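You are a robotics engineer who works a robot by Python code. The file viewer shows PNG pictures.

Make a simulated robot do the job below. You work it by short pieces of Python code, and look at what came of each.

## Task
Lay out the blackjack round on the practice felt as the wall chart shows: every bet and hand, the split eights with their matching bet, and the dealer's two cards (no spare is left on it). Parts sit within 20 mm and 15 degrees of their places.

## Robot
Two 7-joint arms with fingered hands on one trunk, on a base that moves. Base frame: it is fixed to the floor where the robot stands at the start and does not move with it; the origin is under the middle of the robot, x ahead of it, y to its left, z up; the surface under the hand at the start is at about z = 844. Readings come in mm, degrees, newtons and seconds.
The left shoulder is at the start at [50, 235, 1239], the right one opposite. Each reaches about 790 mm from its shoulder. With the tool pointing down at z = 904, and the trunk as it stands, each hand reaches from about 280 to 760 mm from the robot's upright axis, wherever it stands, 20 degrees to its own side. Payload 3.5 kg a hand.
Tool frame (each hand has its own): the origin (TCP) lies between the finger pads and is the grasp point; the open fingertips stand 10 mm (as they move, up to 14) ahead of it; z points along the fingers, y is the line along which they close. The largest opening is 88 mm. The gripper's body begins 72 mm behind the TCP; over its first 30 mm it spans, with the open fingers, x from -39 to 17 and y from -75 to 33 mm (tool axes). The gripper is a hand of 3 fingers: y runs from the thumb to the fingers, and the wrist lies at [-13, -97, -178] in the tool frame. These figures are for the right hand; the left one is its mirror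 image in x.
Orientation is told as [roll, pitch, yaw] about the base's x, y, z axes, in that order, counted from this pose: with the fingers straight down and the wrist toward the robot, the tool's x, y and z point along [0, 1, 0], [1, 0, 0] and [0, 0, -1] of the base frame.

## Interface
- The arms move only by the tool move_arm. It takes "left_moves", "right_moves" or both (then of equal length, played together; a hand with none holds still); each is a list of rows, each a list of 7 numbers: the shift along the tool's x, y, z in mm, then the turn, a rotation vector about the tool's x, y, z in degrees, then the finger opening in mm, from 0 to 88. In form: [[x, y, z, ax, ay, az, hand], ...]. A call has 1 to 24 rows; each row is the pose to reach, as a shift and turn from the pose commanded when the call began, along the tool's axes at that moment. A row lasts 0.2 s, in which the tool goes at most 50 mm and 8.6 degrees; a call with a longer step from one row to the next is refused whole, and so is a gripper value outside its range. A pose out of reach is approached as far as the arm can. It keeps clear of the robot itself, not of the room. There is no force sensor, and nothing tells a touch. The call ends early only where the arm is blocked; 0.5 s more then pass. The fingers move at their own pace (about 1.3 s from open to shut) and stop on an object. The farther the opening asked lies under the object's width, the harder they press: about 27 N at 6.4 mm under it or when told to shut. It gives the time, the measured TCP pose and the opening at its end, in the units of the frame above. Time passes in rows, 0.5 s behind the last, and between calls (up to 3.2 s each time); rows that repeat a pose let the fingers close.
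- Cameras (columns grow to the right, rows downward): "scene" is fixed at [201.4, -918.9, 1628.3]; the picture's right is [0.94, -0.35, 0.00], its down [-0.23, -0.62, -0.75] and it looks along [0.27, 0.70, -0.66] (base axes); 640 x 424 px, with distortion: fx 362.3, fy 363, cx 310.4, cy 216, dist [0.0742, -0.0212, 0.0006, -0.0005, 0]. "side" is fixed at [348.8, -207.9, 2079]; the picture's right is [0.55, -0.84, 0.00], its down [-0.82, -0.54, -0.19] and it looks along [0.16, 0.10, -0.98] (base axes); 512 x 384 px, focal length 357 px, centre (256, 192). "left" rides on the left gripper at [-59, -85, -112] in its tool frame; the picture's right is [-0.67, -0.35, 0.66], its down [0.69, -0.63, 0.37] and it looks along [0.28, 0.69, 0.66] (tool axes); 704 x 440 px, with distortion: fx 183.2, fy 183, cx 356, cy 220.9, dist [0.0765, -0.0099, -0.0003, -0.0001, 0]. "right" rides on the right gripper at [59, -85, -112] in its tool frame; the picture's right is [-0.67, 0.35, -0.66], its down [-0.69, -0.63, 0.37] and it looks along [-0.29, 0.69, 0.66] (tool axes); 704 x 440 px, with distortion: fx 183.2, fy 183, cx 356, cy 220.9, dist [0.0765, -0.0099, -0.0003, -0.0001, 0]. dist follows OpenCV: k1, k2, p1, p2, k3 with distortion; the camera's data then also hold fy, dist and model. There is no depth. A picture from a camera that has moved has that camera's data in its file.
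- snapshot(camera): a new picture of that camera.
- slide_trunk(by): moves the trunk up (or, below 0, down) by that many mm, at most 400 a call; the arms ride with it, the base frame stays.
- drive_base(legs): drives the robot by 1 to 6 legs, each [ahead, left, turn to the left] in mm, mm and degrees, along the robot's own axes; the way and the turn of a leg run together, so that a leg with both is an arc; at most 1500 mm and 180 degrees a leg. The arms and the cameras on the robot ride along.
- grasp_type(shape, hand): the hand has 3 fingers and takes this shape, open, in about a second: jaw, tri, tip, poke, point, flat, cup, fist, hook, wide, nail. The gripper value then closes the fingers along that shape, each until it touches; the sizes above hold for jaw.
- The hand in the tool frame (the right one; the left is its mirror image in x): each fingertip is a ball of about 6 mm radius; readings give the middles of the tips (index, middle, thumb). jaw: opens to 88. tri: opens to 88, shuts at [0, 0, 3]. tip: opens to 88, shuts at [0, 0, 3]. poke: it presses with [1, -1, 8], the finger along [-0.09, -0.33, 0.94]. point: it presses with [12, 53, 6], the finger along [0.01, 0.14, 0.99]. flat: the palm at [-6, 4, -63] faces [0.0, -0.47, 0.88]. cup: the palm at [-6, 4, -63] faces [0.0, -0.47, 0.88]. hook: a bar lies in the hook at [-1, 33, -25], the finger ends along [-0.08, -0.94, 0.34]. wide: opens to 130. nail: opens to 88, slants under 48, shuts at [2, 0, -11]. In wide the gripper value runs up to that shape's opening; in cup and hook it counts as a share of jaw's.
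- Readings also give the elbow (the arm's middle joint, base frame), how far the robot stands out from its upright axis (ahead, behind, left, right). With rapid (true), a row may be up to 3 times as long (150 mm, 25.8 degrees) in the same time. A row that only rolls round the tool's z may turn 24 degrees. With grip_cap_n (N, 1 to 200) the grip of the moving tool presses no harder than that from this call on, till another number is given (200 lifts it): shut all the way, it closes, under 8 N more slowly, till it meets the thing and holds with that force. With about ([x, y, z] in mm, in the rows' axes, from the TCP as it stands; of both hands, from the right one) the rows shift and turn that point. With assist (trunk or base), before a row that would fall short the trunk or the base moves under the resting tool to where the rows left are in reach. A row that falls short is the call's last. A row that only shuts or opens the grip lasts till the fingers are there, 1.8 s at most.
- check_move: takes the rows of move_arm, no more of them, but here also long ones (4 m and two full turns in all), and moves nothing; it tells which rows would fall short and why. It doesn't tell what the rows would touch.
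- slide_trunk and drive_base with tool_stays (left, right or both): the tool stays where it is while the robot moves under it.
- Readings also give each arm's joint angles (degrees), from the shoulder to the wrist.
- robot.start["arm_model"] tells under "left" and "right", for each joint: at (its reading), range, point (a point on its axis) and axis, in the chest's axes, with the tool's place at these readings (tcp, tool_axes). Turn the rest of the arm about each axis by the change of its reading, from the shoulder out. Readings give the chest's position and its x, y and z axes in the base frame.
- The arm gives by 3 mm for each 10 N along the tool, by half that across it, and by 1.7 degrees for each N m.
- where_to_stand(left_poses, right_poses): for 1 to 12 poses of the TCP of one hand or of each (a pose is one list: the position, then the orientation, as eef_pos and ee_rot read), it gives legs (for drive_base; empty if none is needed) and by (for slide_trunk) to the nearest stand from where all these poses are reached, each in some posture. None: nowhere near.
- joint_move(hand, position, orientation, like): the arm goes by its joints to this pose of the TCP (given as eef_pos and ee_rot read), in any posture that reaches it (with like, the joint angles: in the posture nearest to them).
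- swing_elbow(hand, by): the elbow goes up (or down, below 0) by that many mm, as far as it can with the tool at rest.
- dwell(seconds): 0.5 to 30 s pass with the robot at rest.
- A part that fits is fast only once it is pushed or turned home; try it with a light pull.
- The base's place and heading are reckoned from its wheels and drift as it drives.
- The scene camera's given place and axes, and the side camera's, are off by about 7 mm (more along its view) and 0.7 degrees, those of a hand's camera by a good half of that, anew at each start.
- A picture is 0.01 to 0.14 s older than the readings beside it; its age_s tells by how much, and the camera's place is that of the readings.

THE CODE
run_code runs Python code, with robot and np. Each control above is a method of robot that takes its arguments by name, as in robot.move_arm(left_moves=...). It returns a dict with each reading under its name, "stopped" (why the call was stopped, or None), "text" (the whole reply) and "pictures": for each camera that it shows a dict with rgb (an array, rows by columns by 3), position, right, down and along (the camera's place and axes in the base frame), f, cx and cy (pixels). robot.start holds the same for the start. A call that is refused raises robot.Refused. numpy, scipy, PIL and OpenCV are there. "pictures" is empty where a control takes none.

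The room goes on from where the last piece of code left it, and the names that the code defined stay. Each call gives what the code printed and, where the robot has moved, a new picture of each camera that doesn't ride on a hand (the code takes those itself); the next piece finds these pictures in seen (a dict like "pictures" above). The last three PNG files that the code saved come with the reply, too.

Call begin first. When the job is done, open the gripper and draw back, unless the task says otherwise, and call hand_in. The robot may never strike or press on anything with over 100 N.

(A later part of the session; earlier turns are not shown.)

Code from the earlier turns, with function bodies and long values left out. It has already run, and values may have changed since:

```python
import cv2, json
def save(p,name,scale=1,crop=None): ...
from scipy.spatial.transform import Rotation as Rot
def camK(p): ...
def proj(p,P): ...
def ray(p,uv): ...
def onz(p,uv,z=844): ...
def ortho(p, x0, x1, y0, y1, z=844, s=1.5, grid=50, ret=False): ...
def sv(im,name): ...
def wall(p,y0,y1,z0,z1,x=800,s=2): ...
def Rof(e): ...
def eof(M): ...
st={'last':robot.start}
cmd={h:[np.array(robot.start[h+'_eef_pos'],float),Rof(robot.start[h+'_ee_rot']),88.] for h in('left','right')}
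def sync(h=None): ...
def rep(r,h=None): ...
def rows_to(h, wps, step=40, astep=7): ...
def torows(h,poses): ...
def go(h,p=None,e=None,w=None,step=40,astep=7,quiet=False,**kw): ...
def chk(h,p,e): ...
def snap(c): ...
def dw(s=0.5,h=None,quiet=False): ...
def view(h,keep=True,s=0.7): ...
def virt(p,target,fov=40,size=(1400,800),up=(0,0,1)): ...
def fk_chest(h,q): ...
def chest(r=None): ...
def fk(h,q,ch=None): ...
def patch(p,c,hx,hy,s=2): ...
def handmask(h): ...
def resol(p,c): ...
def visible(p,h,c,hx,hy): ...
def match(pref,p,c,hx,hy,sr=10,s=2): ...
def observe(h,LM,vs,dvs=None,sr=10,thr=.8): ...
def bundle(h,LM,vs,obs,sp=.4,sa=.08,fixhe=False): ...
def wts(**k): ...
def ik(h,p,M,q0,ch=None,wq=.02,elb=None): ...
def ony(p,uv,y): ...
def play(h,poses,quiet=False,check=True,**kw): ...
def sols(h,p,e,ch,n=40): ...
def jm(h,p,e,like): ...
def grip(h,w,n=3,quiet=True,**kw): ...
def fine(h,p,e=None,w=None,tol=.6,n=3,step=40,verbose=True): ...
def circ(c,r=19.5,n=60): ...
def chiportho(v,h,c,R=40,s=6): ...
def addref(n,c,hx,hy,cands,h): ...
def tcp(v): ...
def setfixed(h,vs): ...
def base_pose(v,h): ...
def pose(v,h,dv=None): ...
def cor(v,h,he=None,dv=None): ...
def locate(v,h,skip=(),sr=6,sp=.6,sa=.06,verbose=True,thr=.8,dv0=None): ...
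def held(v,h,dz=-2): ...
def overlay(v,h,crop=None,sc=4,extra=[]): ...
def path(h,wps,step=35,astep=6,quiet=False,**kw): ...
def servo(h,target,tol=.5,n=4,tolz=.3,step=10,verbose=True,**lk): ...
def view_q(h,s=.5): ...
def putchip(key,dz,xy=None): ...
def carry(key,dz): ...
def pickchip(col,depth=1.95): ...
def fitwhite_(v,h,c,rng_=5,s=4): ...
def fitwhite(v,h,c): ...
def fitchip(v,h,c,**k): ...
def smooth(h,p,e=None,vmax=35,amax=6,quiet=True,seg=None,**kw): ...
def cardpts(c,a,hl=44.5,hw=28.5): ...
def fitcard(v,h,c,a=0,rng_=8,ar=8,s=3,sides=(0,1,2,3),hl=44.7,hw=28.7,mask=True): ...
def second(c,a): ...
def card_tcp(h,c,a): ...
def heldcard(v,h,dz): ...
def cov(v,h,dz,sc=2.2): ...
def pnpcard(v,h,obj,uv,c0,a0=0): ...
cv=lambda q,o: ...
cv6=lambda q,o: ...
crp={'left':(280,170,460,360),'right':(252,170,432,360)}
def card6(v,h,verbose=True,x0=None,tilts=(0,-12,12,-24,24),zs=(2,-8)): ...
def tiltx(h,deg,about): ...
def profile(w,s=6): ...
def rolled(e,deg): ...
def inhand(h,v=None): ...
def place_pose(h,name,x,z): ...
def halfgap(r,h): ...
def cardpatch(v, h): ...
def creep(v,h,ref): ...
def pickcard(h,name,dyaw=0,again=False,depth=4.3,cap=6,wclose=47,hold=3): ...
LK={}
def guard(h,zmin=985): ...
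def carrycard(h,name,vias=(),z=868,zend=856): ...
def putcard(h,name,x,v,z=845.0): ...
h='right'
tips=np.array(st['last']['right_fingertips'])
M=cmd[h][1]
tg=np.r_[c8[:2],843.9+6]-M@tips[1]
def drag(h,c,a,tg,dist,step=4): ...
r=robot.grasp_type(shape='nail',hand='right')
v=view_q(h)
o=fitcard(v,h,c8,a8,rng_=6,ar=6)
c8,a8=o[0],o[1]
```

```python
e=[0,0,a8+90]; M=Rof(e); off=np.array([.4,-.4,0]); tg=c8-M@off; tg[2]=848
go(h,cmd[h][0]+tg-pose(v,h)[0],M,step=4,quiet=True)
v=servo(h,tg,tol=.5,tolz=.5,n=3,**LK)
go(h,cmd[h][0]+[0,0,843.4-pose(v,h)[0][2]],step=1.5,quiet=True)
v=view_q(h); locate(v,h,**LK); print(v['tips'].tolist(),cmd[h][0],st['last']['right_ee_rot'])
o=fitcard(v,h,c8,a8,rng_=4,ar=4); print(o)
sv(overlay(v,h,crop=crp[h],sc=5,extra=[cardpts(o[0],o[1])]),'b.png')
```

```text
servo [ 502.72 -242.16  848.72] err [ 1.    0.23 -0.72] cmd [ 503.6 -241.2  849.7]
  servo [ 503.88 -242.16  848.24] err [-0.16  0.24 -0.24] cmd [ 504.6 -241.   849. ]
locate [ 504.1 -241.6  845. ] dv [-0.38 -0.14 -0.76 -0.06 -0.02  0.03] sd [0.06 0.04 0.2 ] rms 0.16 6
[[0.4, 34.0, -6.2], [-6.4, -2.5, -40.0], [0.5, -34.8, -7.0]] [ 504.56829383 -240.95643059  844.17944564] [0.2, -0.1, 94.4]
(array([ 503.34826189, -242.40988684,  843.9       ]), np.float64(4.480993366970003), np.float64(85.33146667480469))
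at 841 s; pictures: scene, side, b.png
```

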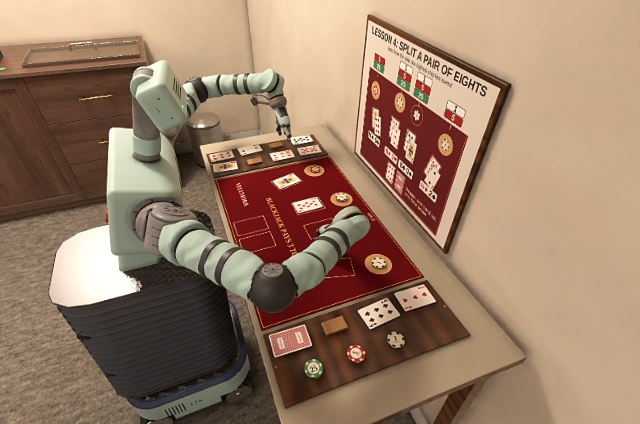

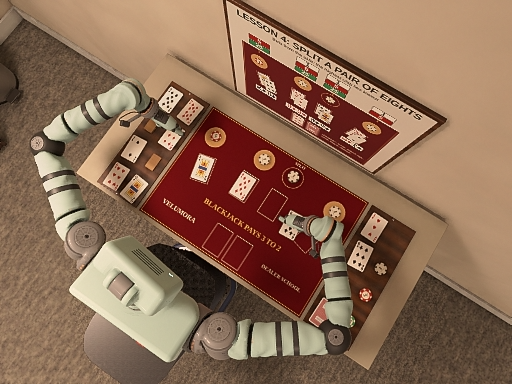

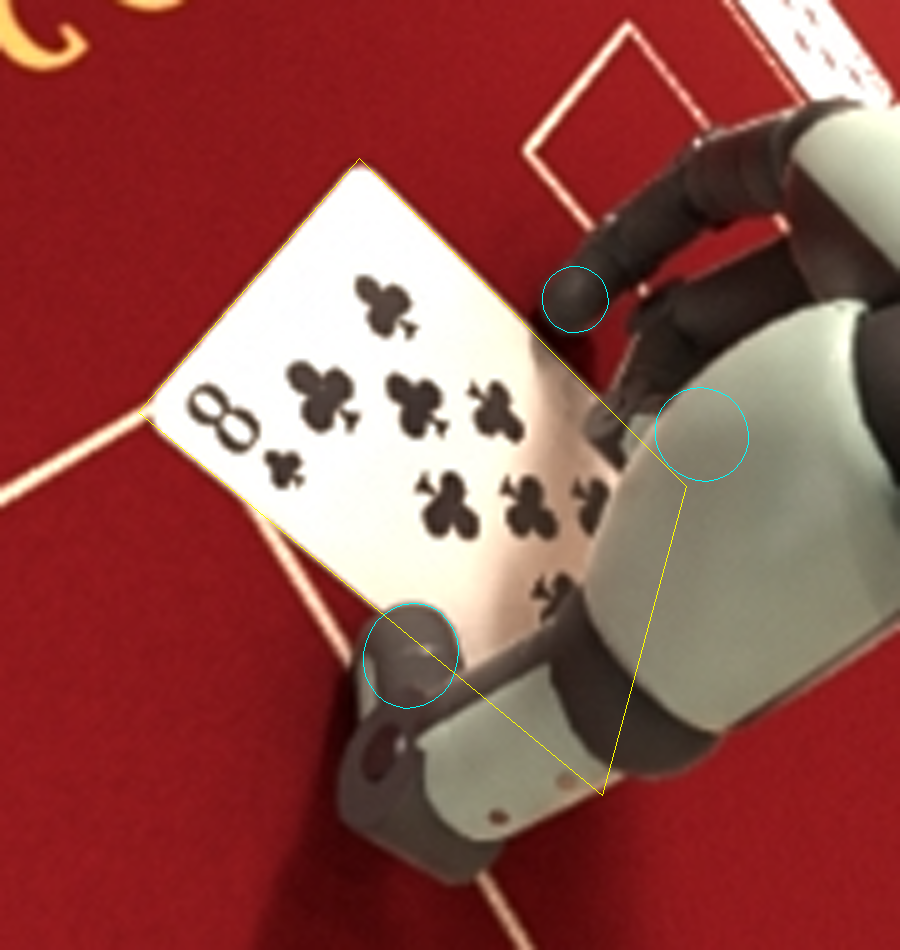

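```python
t0=v['tips'].copy()
for i in range(5):
    go(h,cmd[h][0]+[0,-.1,-.8],step=1.5,quiet=True,check=False)
    v=view_q(h); T=locate(v,h,verbose=False,**LK); print(np.round(T,1),np.round(cmd[h][0],1),v['tips'].tolist(),st['last']['right_ee_rot'],v['w'])
    ch=np.abs(v['tips']-t0).max(1)>0
    if ch[0] and ch[2]: break
o=fitcard(v,h,c8,a8,rng_=4,ar=4); print(o)
sv(overlay(v,h,crop=crp[h],sc=5,extra=[cardpts(o[0],o[1])]),'b.png')
```

```text
[ 503.9 -241.7  845.2] [ 504.6 -241.1  843.4] [[0.4, 34.0, -6.2], [-6.4, -2.5, -40.0], [0.4, -35.5, -6.0]] [0.0, 0.2, 94.5] 56.5
[ 503.7 -241.4  845.5] [ 504.6 -241.2  842.6] [[0.2, 34.6, -4.6], [-6.4, -2.5, -40.0], [0.4, -35.5, -6.0]] [0.0, 0.1, 94.5] 56.8
(array([ 503.35180358, -241.93943053,  843.9       ]), np.float64(5.050522136739364), np.float64(84.76847076416016))
at 843 s; pictures: scene, side, b.png
```

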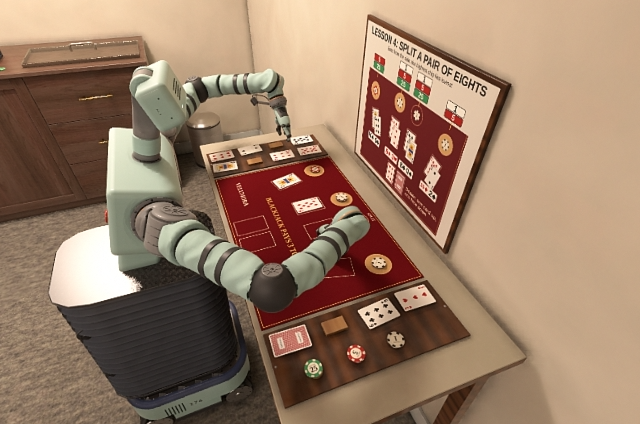

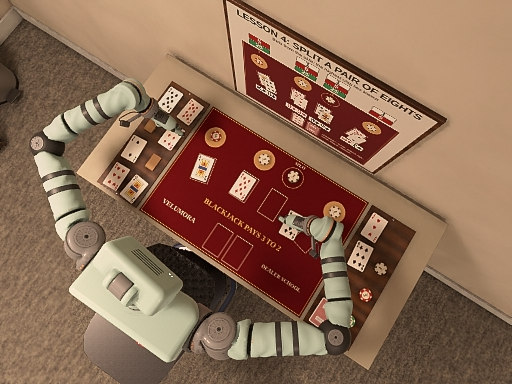

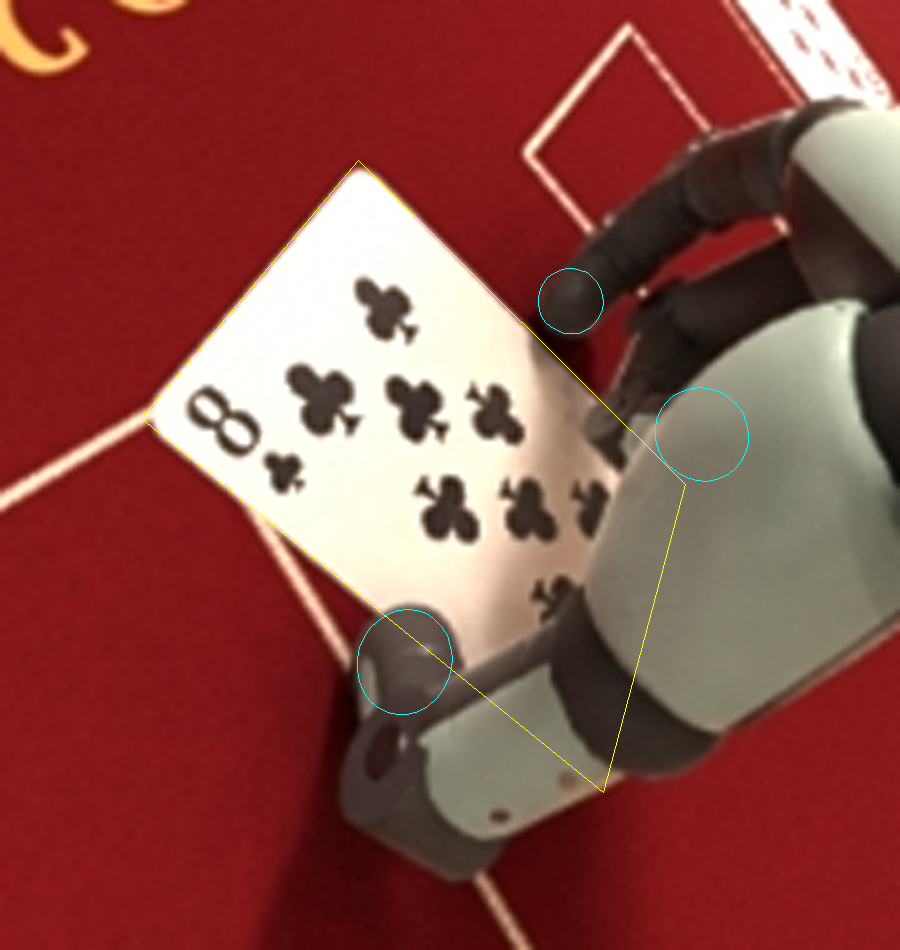

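```python
ims=[]
p0=cmd[h][0].copy(); M=cmd[h][1]
for w,dz in ((52.5,-1.2),(46,-3.6)):
    r=play(h,[(p0+[0,0,dz],M,w)]*3,quiet=True,check=False,grip_cap_n=10)
    v=view_q(h); T=locate(v,h,verbose=False,**LK); print(np.round(T,1),np.round(cmd[h][0],1),v['tips'].tolist(),st['last']['right_ee_rot'],v['w'])
    x,s=inhand(h,v); ims.append(overlay(v,h,crop=crp[h],sc=4,extra=[st['E']]))
sv(np.hstack(ims),'b.png')
```

```text
[ 503.7 -242.2  842.4] [ 504.6 -241.2  841.4] [[0.4, 31.8, -7.9], [-7.3, -3.2, -39.2], [1.6, -33.0, -9.3]] [0.2, -0.1, 94.6] 51.6
t 844.3 card6 [  2.    1.9  -3.3 -13.4   6.   -4.9] score 42 finger edge [ 29.6 -10. ] thumb edge [-25.7   3.4] w 51.6
[ 503.5 -242.1  840.1] [ 504.6 -241.2  839. ] [[0.1, 32.4, -10.9], [-7.1, -3.1, -38.8], [0.3, -29.9, -11.3]] [0.1, 0.1, 94.6] 48.0
t 845.9 card6 [  1.8   0.3  -8.7 -10.4   4.8  -3.8] score 41 finger edge [ 28.3 -13.9] thumb edge [-27.7  -3.5] w 48.0
at 846 s; pictures: scene, side, b.png
```

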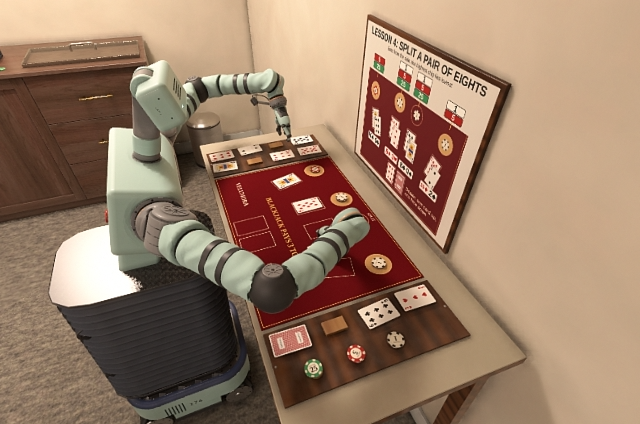

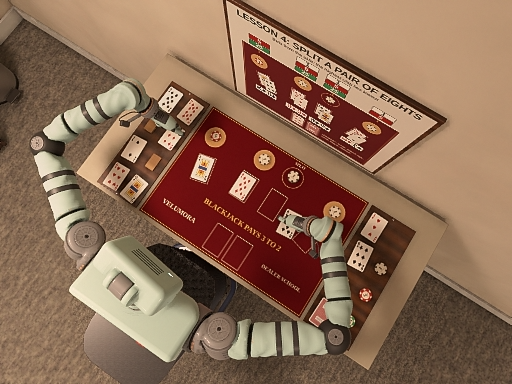

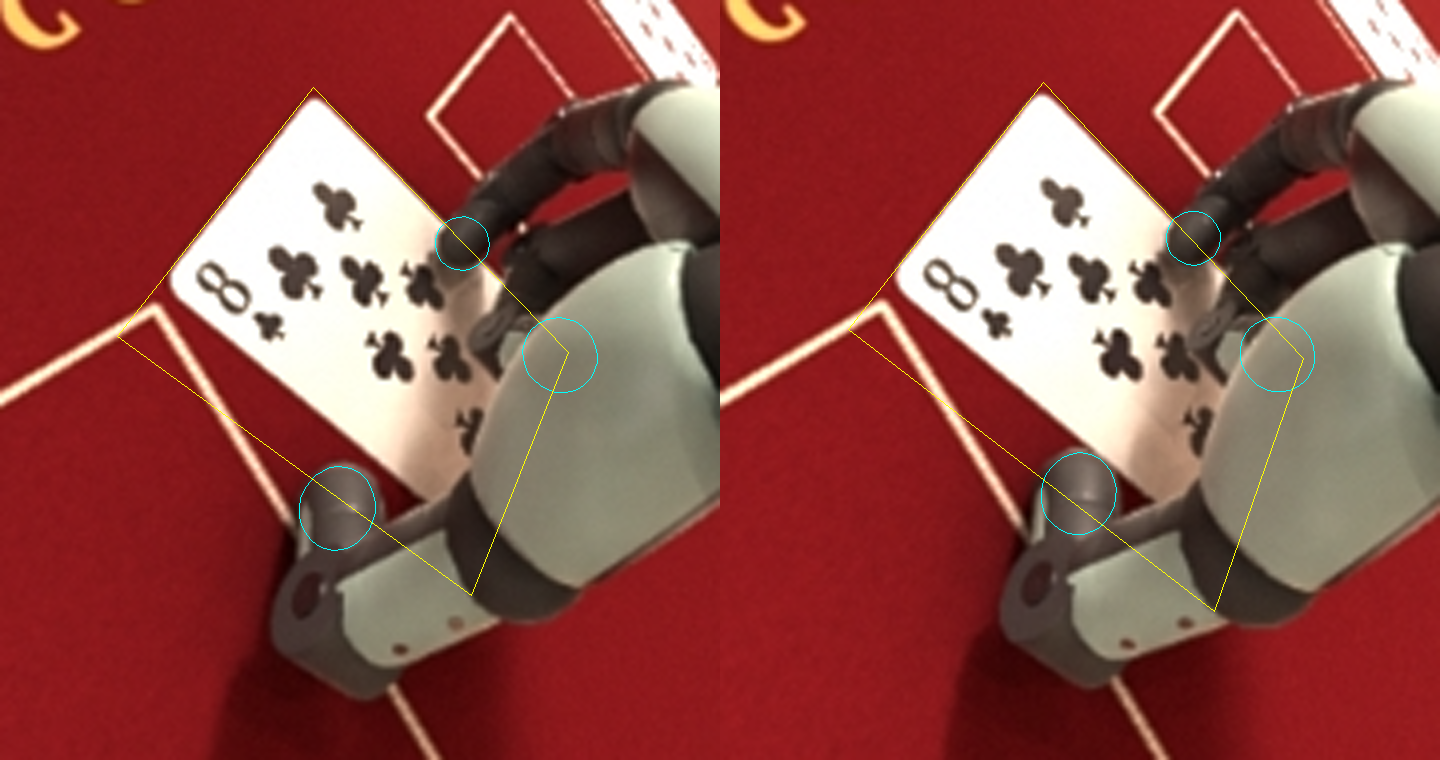

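```python
go(h,cmd[h][0]+[0,0,10],step=2.5,quiet=True,check=False)
smooth(h,cmd[h][0]+[0,-5,12],vmax=8)
v=view_q(h); locate(v,h,**LK); o=fitcard(v,h,c8+[0,10,0],a8,rng_=10,ar=10); print(o,v['tips'].tolist(),v['w']); c8,a8=o[0],o[1]
sv(overlay(v,h,crop=(192,130,482,400),sc=3,extra=[cardpts(o[0],o[1])]),'b.png')
```

```text
locate [ 504.3 -247.5  859.4] dv [-0.71 -0.27  0.5  -0.02  0.03  0.01] sd [0.06 0.05 0.22] rms 0.2 7
(array([ 502.00610612, -231.93657179,  843.9       ]), np.float64(5.9183423074588655), np.float64(98.25031280517578)) [[0.2, 29.3, -11.5], [-7.1, -3.1, -38.8], [0.3, -29.9, -11.3]] 47.4
at 849 s; pictures: scene, side, b.png
```

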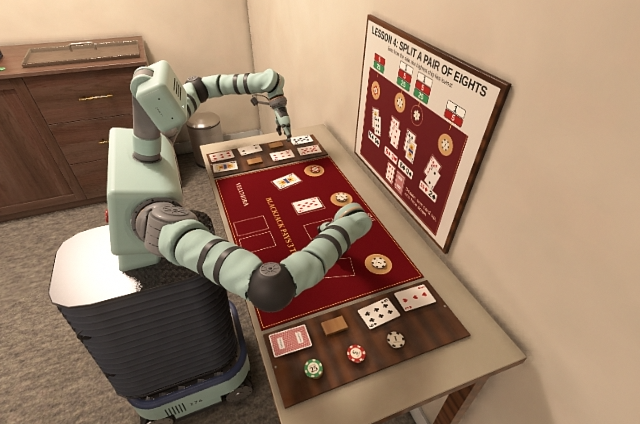

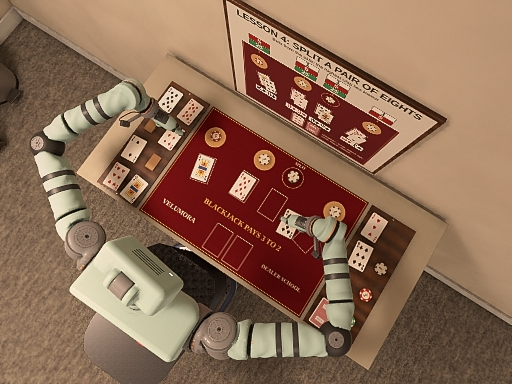

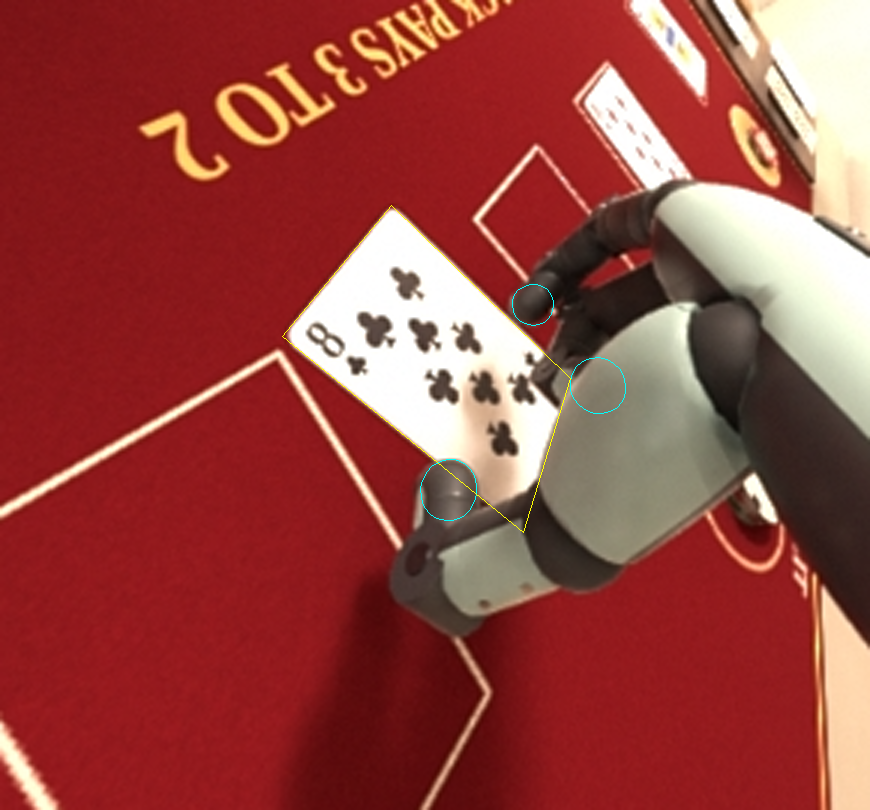

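```python
NAIL=np.array([.3,-28.5,-3.2])
def Rz2(a): t=np.radians(a); return np.array([[np.cos(t),-np.sin(t)],[np.sin(t),np.cos(t)]])
def nailpos(v,h): T,M=pose(v,h); return T+M@NAIL
def pushshow(v,h,o):
    cx=(230,130,520,400) if h=='left' else (192,130,482,400)
    sv(overlay(v,h,crop=cx,sc=3,extra=[cardpts(o[0],o[1])]),'b.png')
def pushstep(h,v,c,a,dth,s=8,mu=.35):
    n=nailpos(v,h); r=Rz2(a).T@(n[:2]-c[:2]); d=r[0]; hh=28.5; c2=800
    vx=np.clip((c2*np.radians(dth)-d*s)/hh,-mu*s,mu*s); w=(d*s+hh*vx)/c2
    u=Rz2(a+np.degrees(w)/2)@[vx+w*hh,s+w*d]
    go(h,cmd[h][0]+[u[0],u[1],0],step=2.5,quiet=True,check=False)
    v=view_q(h); locate(v,h,verbose=False,**LK); o=fitcard(v,h,c+np.r_[Rz2(a)@[vx,s*.8],0],a+np.degrees(w),rng_=6,ar=8)
    n=nailpos(v,h); r2=Rz2(o[1]).T@(n[:2]-o[0][:2])
    print('u',np.round(u,1),'card',np.round(o[0][:2],1),round(o[1],1),'exp',round(a+np.degrees(w),1),'score',round(o[2]),'nail in card',np.round(r2,1),'z',round(n[2],1))
    pushshow(v,h,o); return v,o[0],o[1],r2,o[2]
Mt=Rof([0,0,90])@Rot.from_euler('x',-5,degrees=True).as_matrix()
n=np.r_[c8[:2]+Rz2(a8)@[-4,-35],843.4+5]
smooth(h,n-Mt@NAIL,Mt,vmax=8)
v=servo(h,n-Mt@NAIL,tol=1,tolz=.5,n=2,**LK)
go(h,cmd[h][0]+[0,0,842.2-nailpos(v,h)[2]],step=1.5,quiet=True)
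v=view_q(h); locate(v,h,**LK); print(nailpos(v,h),v['tips'].tolist())
v,c8,a8,r2,s_=pushstep(h,v,c8,a8,-3,s=12)
```

```text
servo [ 502.3  -239.66  846.83] err [-0.36  1.17  0.87] cmd [ 501.9 -238.5  847.7]
  servo [ 502.1  -238.13  848.44] err [-0.16 -0.36 -0.74] cmd [ 501.6 -237.3  848.6]
  servo [ 501.79 -239.25  847.79] err [ 0.14  0.76 -0.09] cmd [ 501.4 -237.6  848. ]
locate [ 501.2 -239.3  842.3] dv [-0.19 -0.16  0.02 -0.01  0.    0.06] sd [0.13 0.34 0.3 ] rms 0.13 4
[ 500.99942678 -267.92442648  843.14201316] [[0.2, 29.3, -11.5], [-7.1, -3.1, -38.8], [-0.1, -29.0, -10.7]]
u [-1.9 12.1] card [ 501.4 -224.4] 6.1 exp 2.9 score 84 nail in card [ -5.2 -31. ] z 843.1
at 856 s; pictures: scene, side, b.png
```

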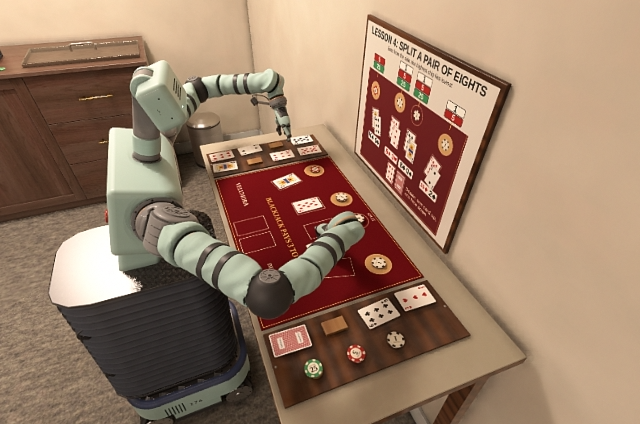

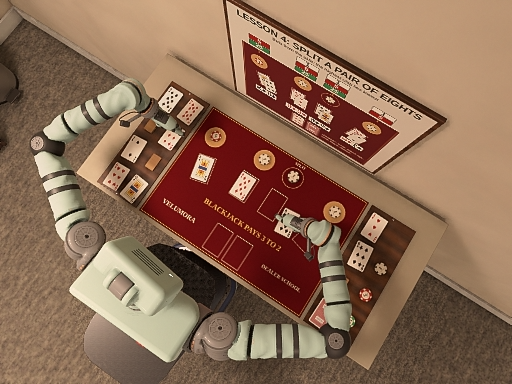

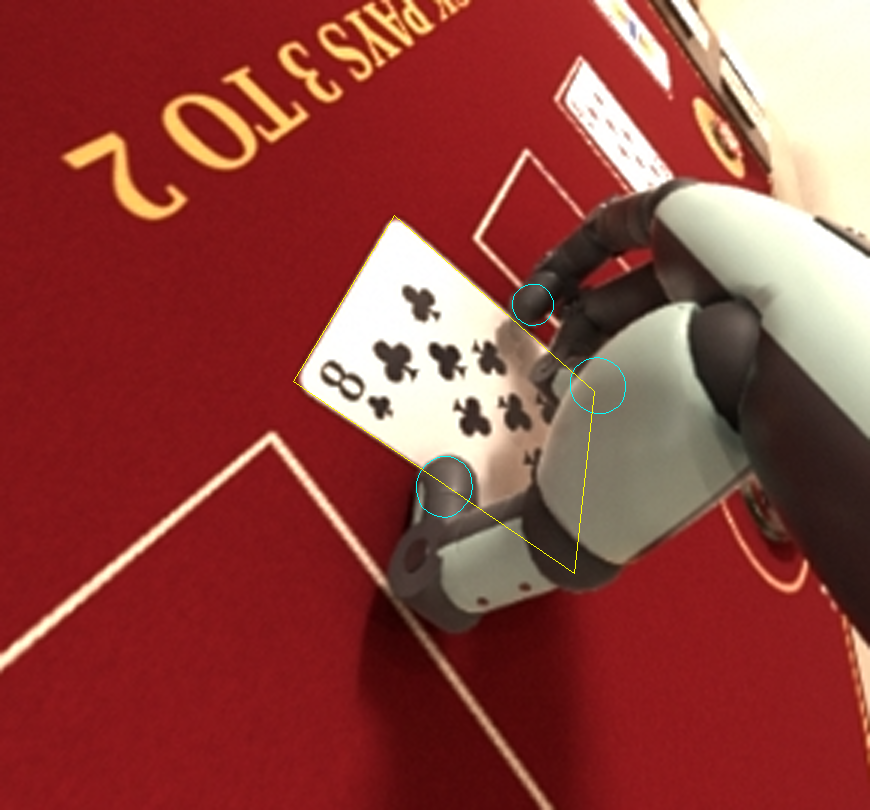

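```python
for i in range(3):
    v,c8,a8,r2,s_=pushstep(h,v,c8,a8,-6,s=7)
    if r2[1]>-26 or s_<55: break
```

```text
u [-5.   7.3] card [ 500.5 -216.9] 6.8 exp 0.1 score 76 nail in card [ -9.7 -30.8] z 843.1
u [-4.1  7.8] card [ 499.4 -209.1] 6.8 exp 0.8 score 70 nail in card [-13.1 -31.1] z 843.1
u [-3.3  8.2] card [ 498.5 -200.9] 4.4 exp 0.8 score 66 nail in card [-14.8 -31.2] z 843.4
at 860 s; pictures: scene, side, b.png
```

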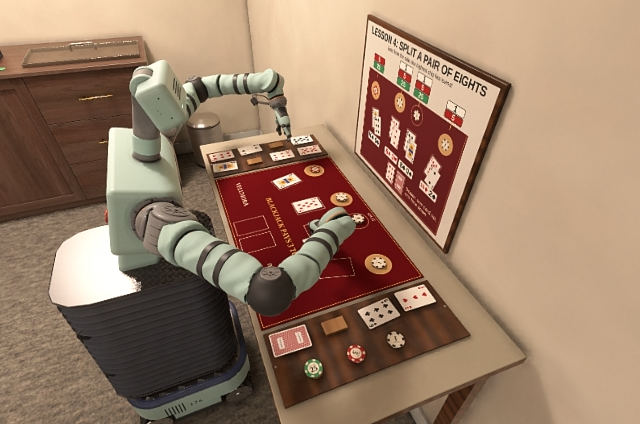

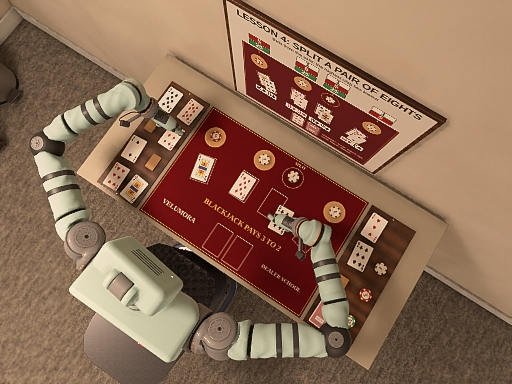

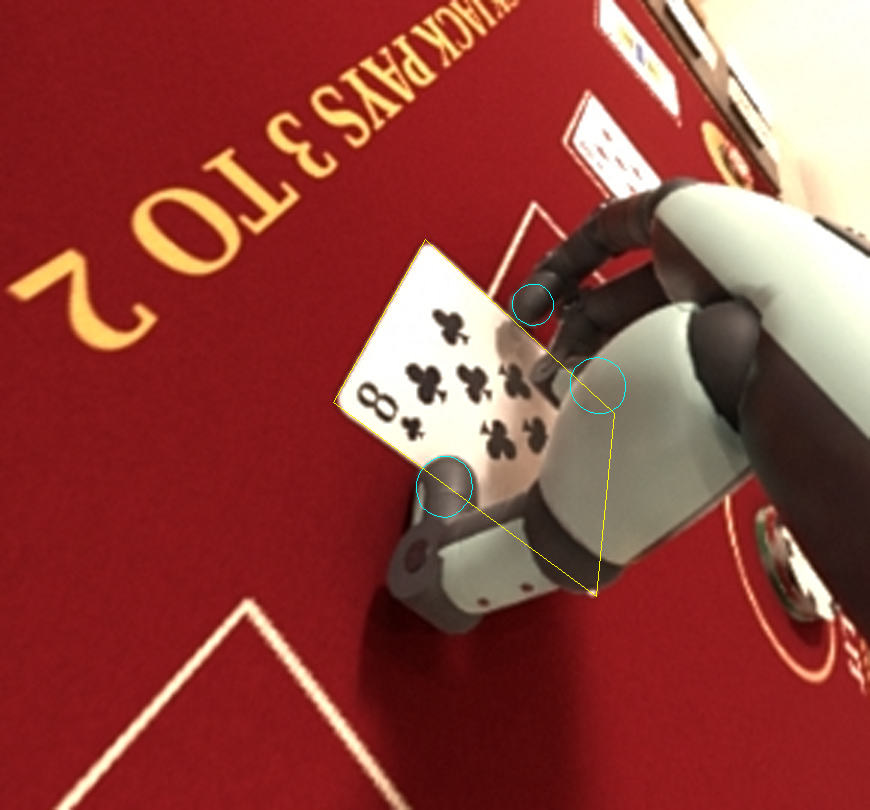

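```python
def pushstep(h,v,c,a,dt,s=8):
    n=nailpos(v,h); r=Rz2(a).T@(n[:2]-c[:2]); u=Rz2(a)@[np.clip(dt-r[0],-6,6),s]
    go(h,cmd[h][0]+[u[0],u[1],0],step=2.5,quiet=True,check=False)
    v=view_q(h); locate(v,h,verbose=False,**LK); o=fitcard(v,h,c+np.r_[Rz2(a)@[0,s*.8],0],a,rng_=6,ar=8)
    n=nailpos(v,h); r2=Rz2(o[1]).T@(n[:2]-o[0][:2])
    print('u',np.round(u,1),'card',np.round(o[0][:2],1),round(o[1],1),'score',round(o[2]),'nail in card',np.round(r2,1),'z',round(n[2],1))
    pushshow(v,h,o); return v,o[0],o[1],r2,o[2]
for i in range(8):
    s=min(8,-149-c8[1])
    if s<1: break
    v,c8,a8,r2,s_=pushstep(h,v,c8,a8,np.clip(-8-1.5*(a8+1),-16,4),s=s)
    if r2[1]>-27 or s_<45: break
```

```text
u [-1.9  7.9] card [ 497.8 -192.6] 2.8 score 65 nail in card [-14.9 -31.6] z 842.8
u [0.8 8. ] card [ 498.3 -185.6] 0.5 score 66 nail in card [-13.  -30.8] z 842.9
u [2.7 8. ] card [ 498.5 -175.6] 2.2 score 66 nail in card [-11.5 -31.8] z 842.6
u [-1.6  7.9] card [ 498.9 -169.3] -1.5 score 70 nail in card [-11.2 -30.9] z 843.0
u [4.2 7.9] card [ 499.7 -161.1] -2.3 score 72 nail in card [ -8.4 -31.4] z 842.8
u [2.6 7.9] card [ 500.4 -154.5] -2.9 score 74 nail in card [ -5.7 -31.5] z 842.9
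u [0.9 5.5] card [ 500.9 -147.5] -2.5 score 74 nail in card [ -5.3 -32.2] z 842.6
at 872 s; pictures: scene, side, b.png
```

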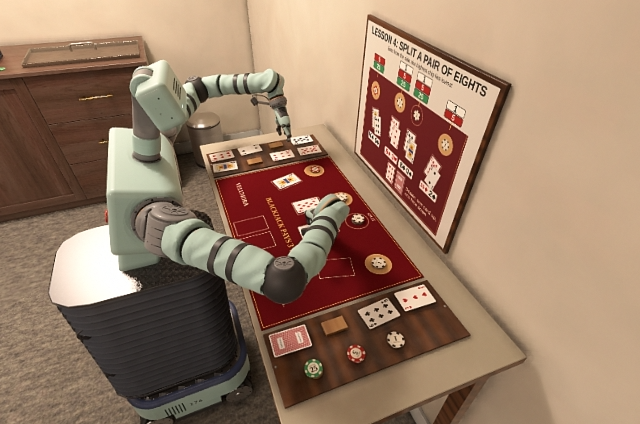

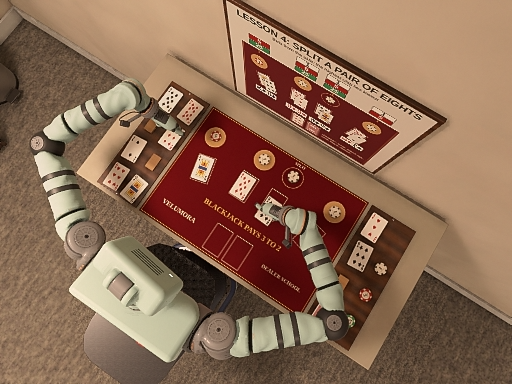

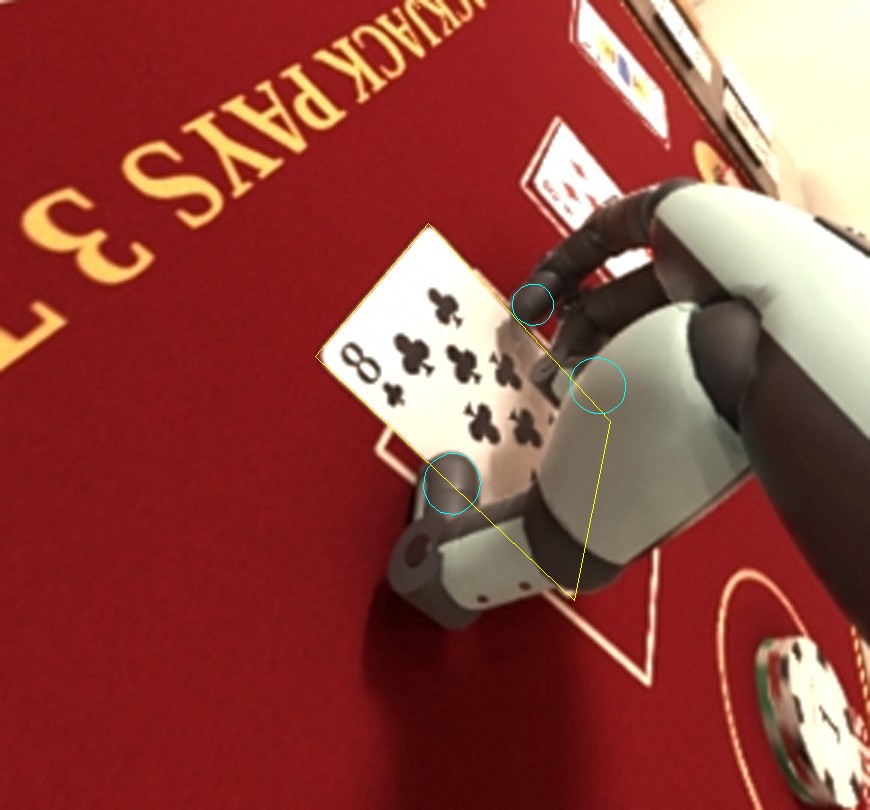

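```python
go(h,cmd[h][0]+[0,-3,0],step=3,quiet=True,check=False)
go(h,cmd[h][0]+[0,-1,8],step=4,quiet=True,check=False)
smooth(h,cmd[h][0]+[0,0,25],vmax=15)
Mt0=Rof([0,0,0])@Rot.from_euler('x',-5,degrees=True).as_matrix()
n=np.r_[c8[:2]+Rz2(a8)@[-44.5-8,0],843.4+30]
print(chk(h,n-Mt0@NAIL,Mt0)); print(st['last']['right_joint angles'])
Mt1=Rof([0,0,30])@Rot.from_euler('x',-5,degrees=True).as_matrix()
print(chk(h,n-Mt1@NAIL,Mt1))
```

```text
right hand would fall short: row 1 (row 1: joint 5, 7 at its end (1 is at the shoulder); short by 8.0 mm and 33.0 degrees; another posture of the arm reaches the last pose; with assist the robot looks for a place from which the rows are in reach)
right fingertips at the last pose, as now bent (base frame): [[505.0, -146.0, 885.0], [470.0, -153.0, 910.0], [446.0, -146.0, 880.0]]
[86.0, 76.7, -69.2, 108.6, -73.1, 62.3, 112.4]
right hand would fall short: row 1 (row 1: joint 5, 7 at its end (1 is at the shoulder); short by 3.0 mm and 5.0 degrees; another posture of the arm reaches the last pose; with assist the robot looks for a place from which the rows are in reach)
right fingertips at the last pose, as now bent (base frame): [[497.0, -118.0, 885.0], [471.0, -141.0, 910.0], [446.0, -147.0, 880.0]]
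at 875 s; pictures: scene, side
```

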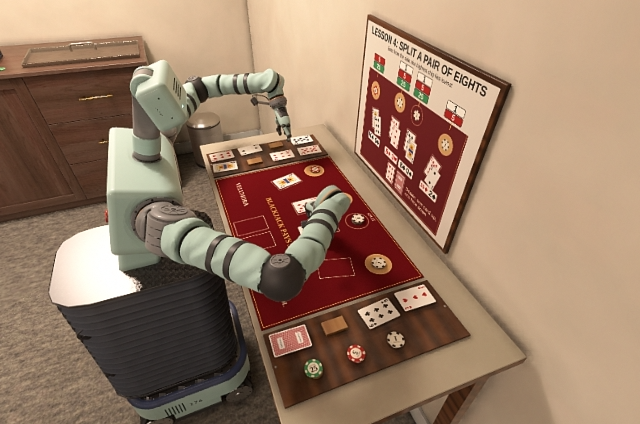

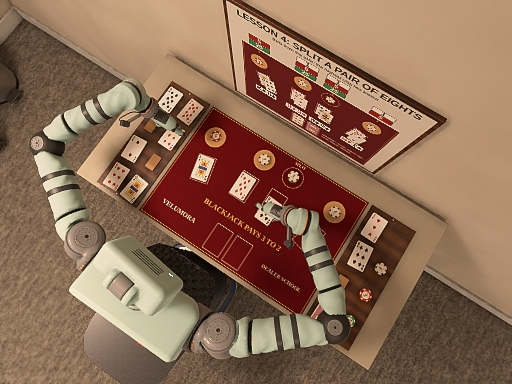

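```python
for yw in (50,55,60,70):
    Mt1=Rof([0,0,yw])@Rot.from_euler('x',-5,degrees=True).as_matrix()
    n=np.r_[c8[:2]+Rz2(a8)@[-44.5-10,0],843.4+30]
    t=chk(h,n-Mt1@NAIL,Mt1); print(yw,t[:100])
    if t.startswith('every'): break
smooth(h,n-Mt1@NAIL,Mt1,vmax=20,quiet=False)
n[2]=843.4+5
smooth(h,n-Mt1@NAIL,Mt1,vmax=10)
v=servo(h,n-Mt1@NAIL,tol=1.2,tolz=.6,n=2,**LK)
o=fitcard(v,h,c8,a8,rng_=4,ar=4); print(o); c8,a8=o[0],o[1]; pushshow(v,h,o)
```

```text
50 every row is in reach
right fingertips at the last pose, as now bent (base frame): [[483.0, -103.0, 
  elbow raised [285.2, -453.7, 929.2] -> [286.8, -458.0, 928.0]
right [464.4, -124.8, 872.0] [0.2, -5.0, 49.9] w 45.7 q [52.3, 58.6, -24.5, 132.1, -140.3, 89.4, 173.1] elbow [286.8, -458.0, 928.0]
time_s: 880.6
left_eef_pos: [538.8, 261.3, 939.2]
left_ee_rot: [0.2, -0.2, -80.3]
left_width: 47.6
left_shape: nail
left_fingertips: [[-0.2, 28.8, -10.9], [7.1, -2.5, -40.0], [0.1, -30.5, -11.4]]
left_joint angles: [80.9, 82.0, -51.5, 94.8, 148.0, -86.5, -24.4]
left_elbow: [278.6, 485.0, 1076.6]
right_eef_pos: [464.8, -125.3, 867.7]
right_ee_rot: [0.1, -5.0, 49.9]
right_width: 45.7
right_shape: nail
right_fingertips: [[0.2, 29.3, -11.5], [-7.1, -3.1, -38.8], [0.3, -29.7, -11.0]]
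right_joint angles: [51.4, 58.1, -24.3, 132.0, -141.0, 89.4, 172.5]
right_elbow: [281.1, -456.1, 923.0]
right joints allow a turn about the tool's z of: [10.0, -360.0]
trunk travel left (down, up): [-132.0, 323.0]
robot x, y, heading: [-1.6, 0.2, 0.1]
stands out: [590.0, 236.0, 553.0, 529.0]
chest position: [55.9, 1.7, 1045.8]
chest axes: [[0.9616, -0.0002, -0.2744], [0.0001, 1.0, -0.0005], [0.2744, 0.0005, 0.9616]]
stopped in row 4 (right hand): the arm was blocked; the commanded pose is now the measured one
Traceback (most recent call last):
  File "code116", line 8, in <module>
    smooth(h,n-Mt1@NAIL,Mt1,vmax=10)
    ~~~~~~^^^^^^^^^^^^^^^^^^^^^^^^^^
  File "code56", line 14, in smooth
    r=play(h,[(p0+(p-p0)*k,M0@Rot.from_rotvec(rv*k).as_matrix(),w) for k in s],quiet=True,**kw)
  File "code16", line 13, in play
    print(r['text']); sync(h); raise RuntimeError('stopped/short %.1f'%err)
                               ^^^^^^^^^^^^^^^^^^^^^^^^^^^^^^^^^^^^^^^^^^^^
RuntimeError: stopped/short 20.1
at 881 s; pictures: scene, side
```

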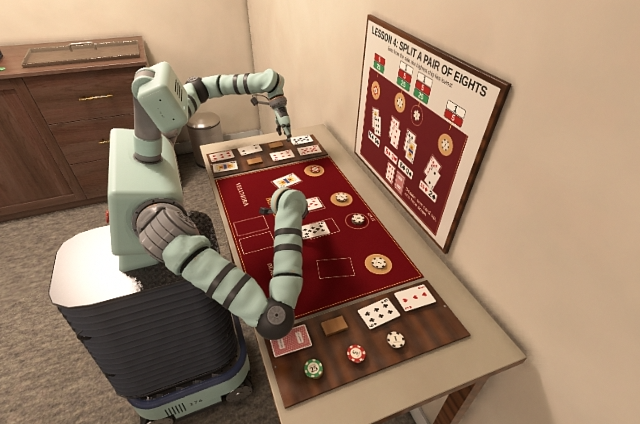

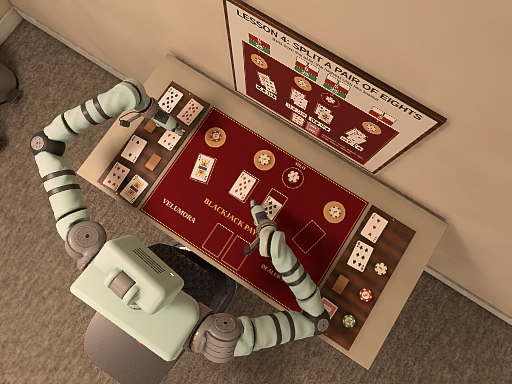

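```python
go(h,cmd[h][0]+[0,0,30],step=10,quiet=True); print(st['last']['right_elbow'],st['last']['right_joint angles'])
Mt=Rof([0,0,90])@Rot.from_euler('x',-5,degrees=True).as_matrix()
smooth(h,[480,-150,905],Mt,vmax=15,quiet=False)
p=snap('scene'); sv(cv2.resize(p['rgb'][290:400,240:400],None,fx=7,fy=7,interpolation=cv2.INTER_CUBIC),'a.png')
```

```text
[295.9, -453.9, 939.8] [55.7, 59.1, -22.5, 132.1, -138.1, 93.1, 172.7]
  elbow raised [292.1, -456.4, 945.1] -> [285.2, -484.1, 1027.8]
right [479.8, -150.1, 903.8] [0.1, -4.8, 90.1] w 45.7 q [71.8, 72.1, -42.9, 111.5, -87.9, 78.6, 118.7] elbow [302.3, -474.2, 1026.8]
at 886 s; pictures: scene, side, a.png
```

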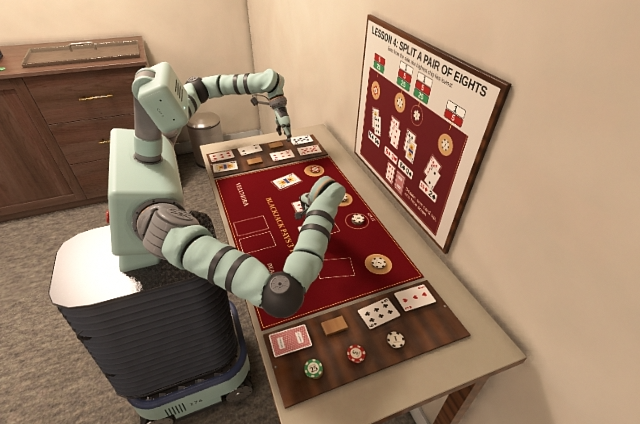

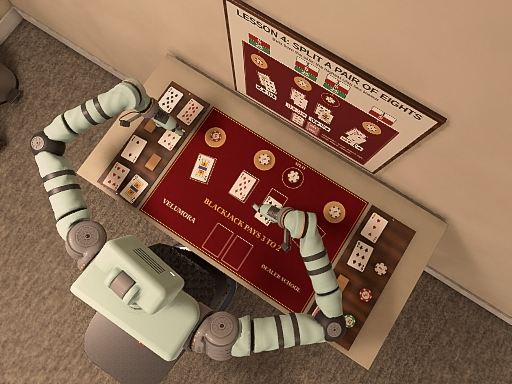

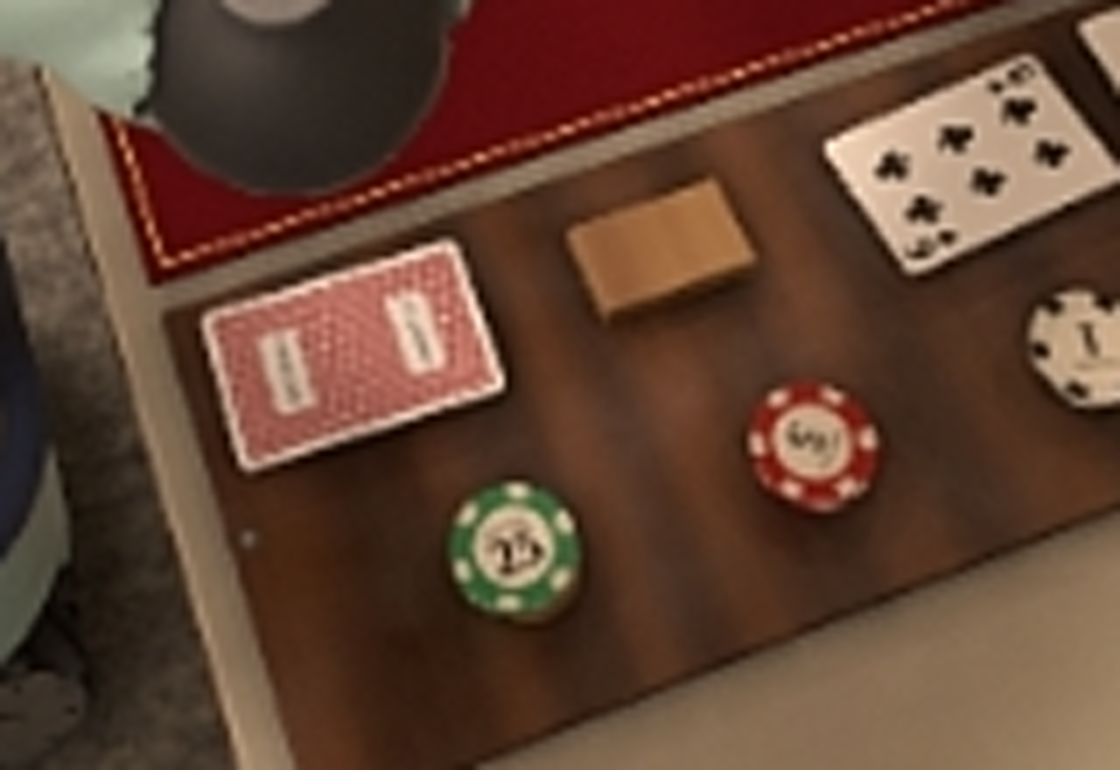

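```python
def guard(h,zmin=985):
    r=st['last']; e=r[h+'_elbow']; near=e[0]-r['robot x, y, heading'][0]>90
    if st.get('holding'):
        if near and e[2]<955: raise RuntimeError('elbow low '+str(e))
    elif e[2]<zmin and near:
        r=robot.swing_elbow(hand=h,by=float(zmin+40-e[2])); st['last']=r; print('  elbow raised',e,'->',r[h+'_elbow'])
        if r[h+'_elbow'][2]<965: raise RuntimeError('elbow still low')
r=robot.swing_elbow(hand=h,by=50.); st['last']=r; print(r['right_elbow'],r['right_joint angles'])
n=np.r_[c8[:2]+Rz2(a8)@[-44.5-14,2],843.4+25]
smooth(h,n-Mt@NAIL,Mt,vmax=15,quiet=False)
n[2]=843.4+5
smooth(h,n-Mt@NAIL,Mt,vmax=8,quiet=False)
v=servo(h,n-Mt@NAIL,tol=1.5,tolz=.7,n=2,**LK)
o=fitcard(v,h,c8,a8,rng_=4,ar=4); print(o); c8,a8=o[0],o[1]; pushshow(v,h,o)
```

```text
[295.1, -474.6, 1075.4] [85.1, 78.2, -62.3, 111.8, -75.4, 67.1, 116.7]
right [442.8, -116.0, 867.7] [0.0, -4.7, 89.9] w 45.7 q [82.5, 75.6, -64.8, 121.0, -82.9, 57.4, 130.0] elbow [305.0, -467.9, 1058.2]
right [443.8, -115.1, 846.6] [0.1, -4.8, 90.0] w 45.7 q [80.2, 74.8, -65.9, 120.8, -84.3, 55.3, 129.6] elbow [303.7, -468.5, 1048.8]
  servo [ 442.35 -115.73  846.9 ] err [0.51 1.37 0.79] cmd [ 442.9 -114.4  847.7]
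  servo [ 443.25 -113.06  847.74] err [-0.39 -1.3  -0.04] cmd [ 443.4 -113.   848.5]
(array([ 501.21031057, -147.38689603,  843.9       ]), np.float64(-2.77832979330051), np.float64(112.26622009277344))
at 891 s; pictures: scene, side, b.png
```

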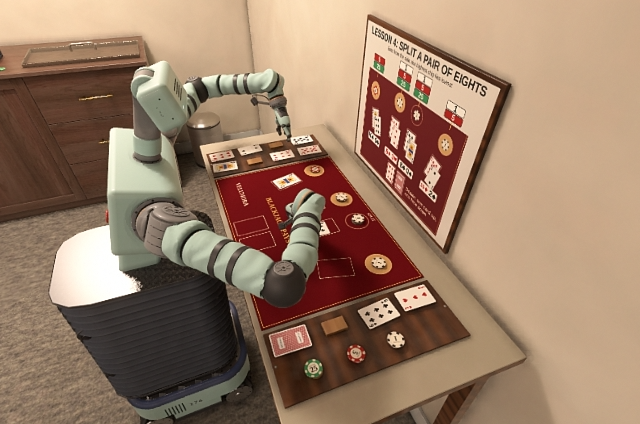

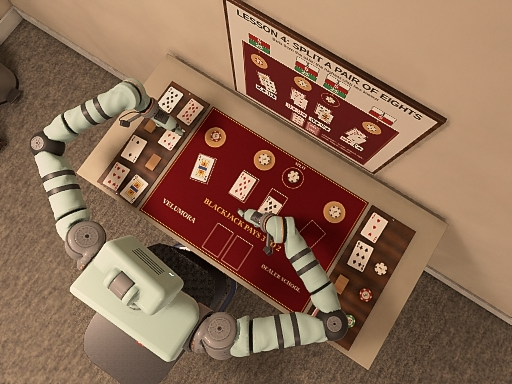

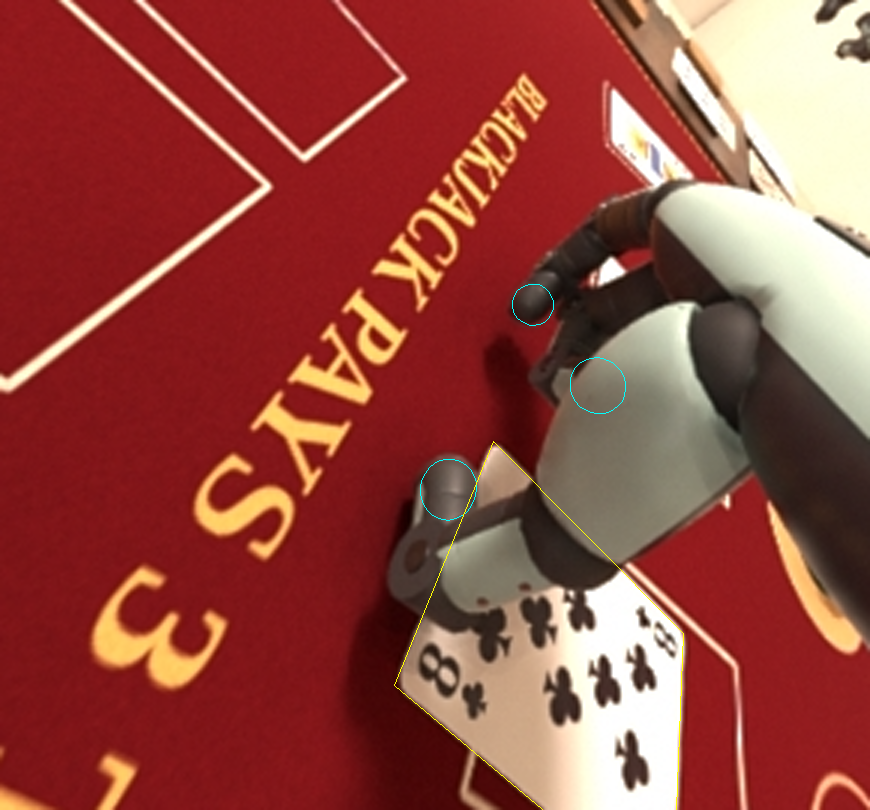

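```python
go(h,cmd[h][0]+[0,0,842.3-nailpos(v,h)[2]],step=1.5,quiet=True)
v=view_q(h); locate(v,h,**LK); print(nailpos(v,h))
def pushx(h,v,c,a,dt,s=8):
    n=nailpos(v,h); r=Rz2(a).T@(n[:2]-c[:2]); u=Rz2(a)@[s,np.clip(dt-r[1],-4,4)]
    go(h,cmd[h][0]+[u[0],u[1],0],step=2.5,quiet=True,check=False)
    v=view_q(h); locate(v,h,verbose=False,**LK); o=fitcard(v,h,c+np.r_[Rz2(a)@[s*.5,0],0],a,rng_=6,ar=8)
    n=nailpos(v,h); r2=Rz2(o[1]).T@(n[:2]-o[0][:2])
    print('u',np.round(u,1),'card',np.round(o[0][:2],1),round(o[1],1),'score',round(o[2]),'nail in card',np.round(r2,1),'z',round(n[2],1),st['last'][h+'_elbow'])
    pushshow(v,h,o); return v,o[0],o[1],r2,o[2]
for i in range(3):
    v,c8,a8,r2,s_=pushx(h,v,c8,a8,1,s=7)
    if r2[0]>-43 or s_<45: break
```

```text
locate [ 443.9 -113.4  842.5] dv [-0.39  0.19 -0.04 -0.03  0.   -0.01] sd [0.11 0.17 0.2 ] rms 0.26 7
[ 443.55753549 -142.02482375  843.33467715]
u [ 6.9 -1.9] card [ 501.5 -147.4] -2.9 score 104 nail in card [-51.1   1.1] z 843.0 [306.9, -464.7, 1045.7]
u [ 7.  -0.4] card [ 505.  -147.7] -2.9 score 100 nail in card [-47.8   0.8] z 843.0 [309.3, -462.4, 1045.4]
u [ 7.  -0.1] card [ 512. -148.] -2.7 score 99 nail in card [-48.2   1.3] z 843.2 [309.7, -461.4, 1046.7]
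at 897 s; pictures: scene, side, b.png
```

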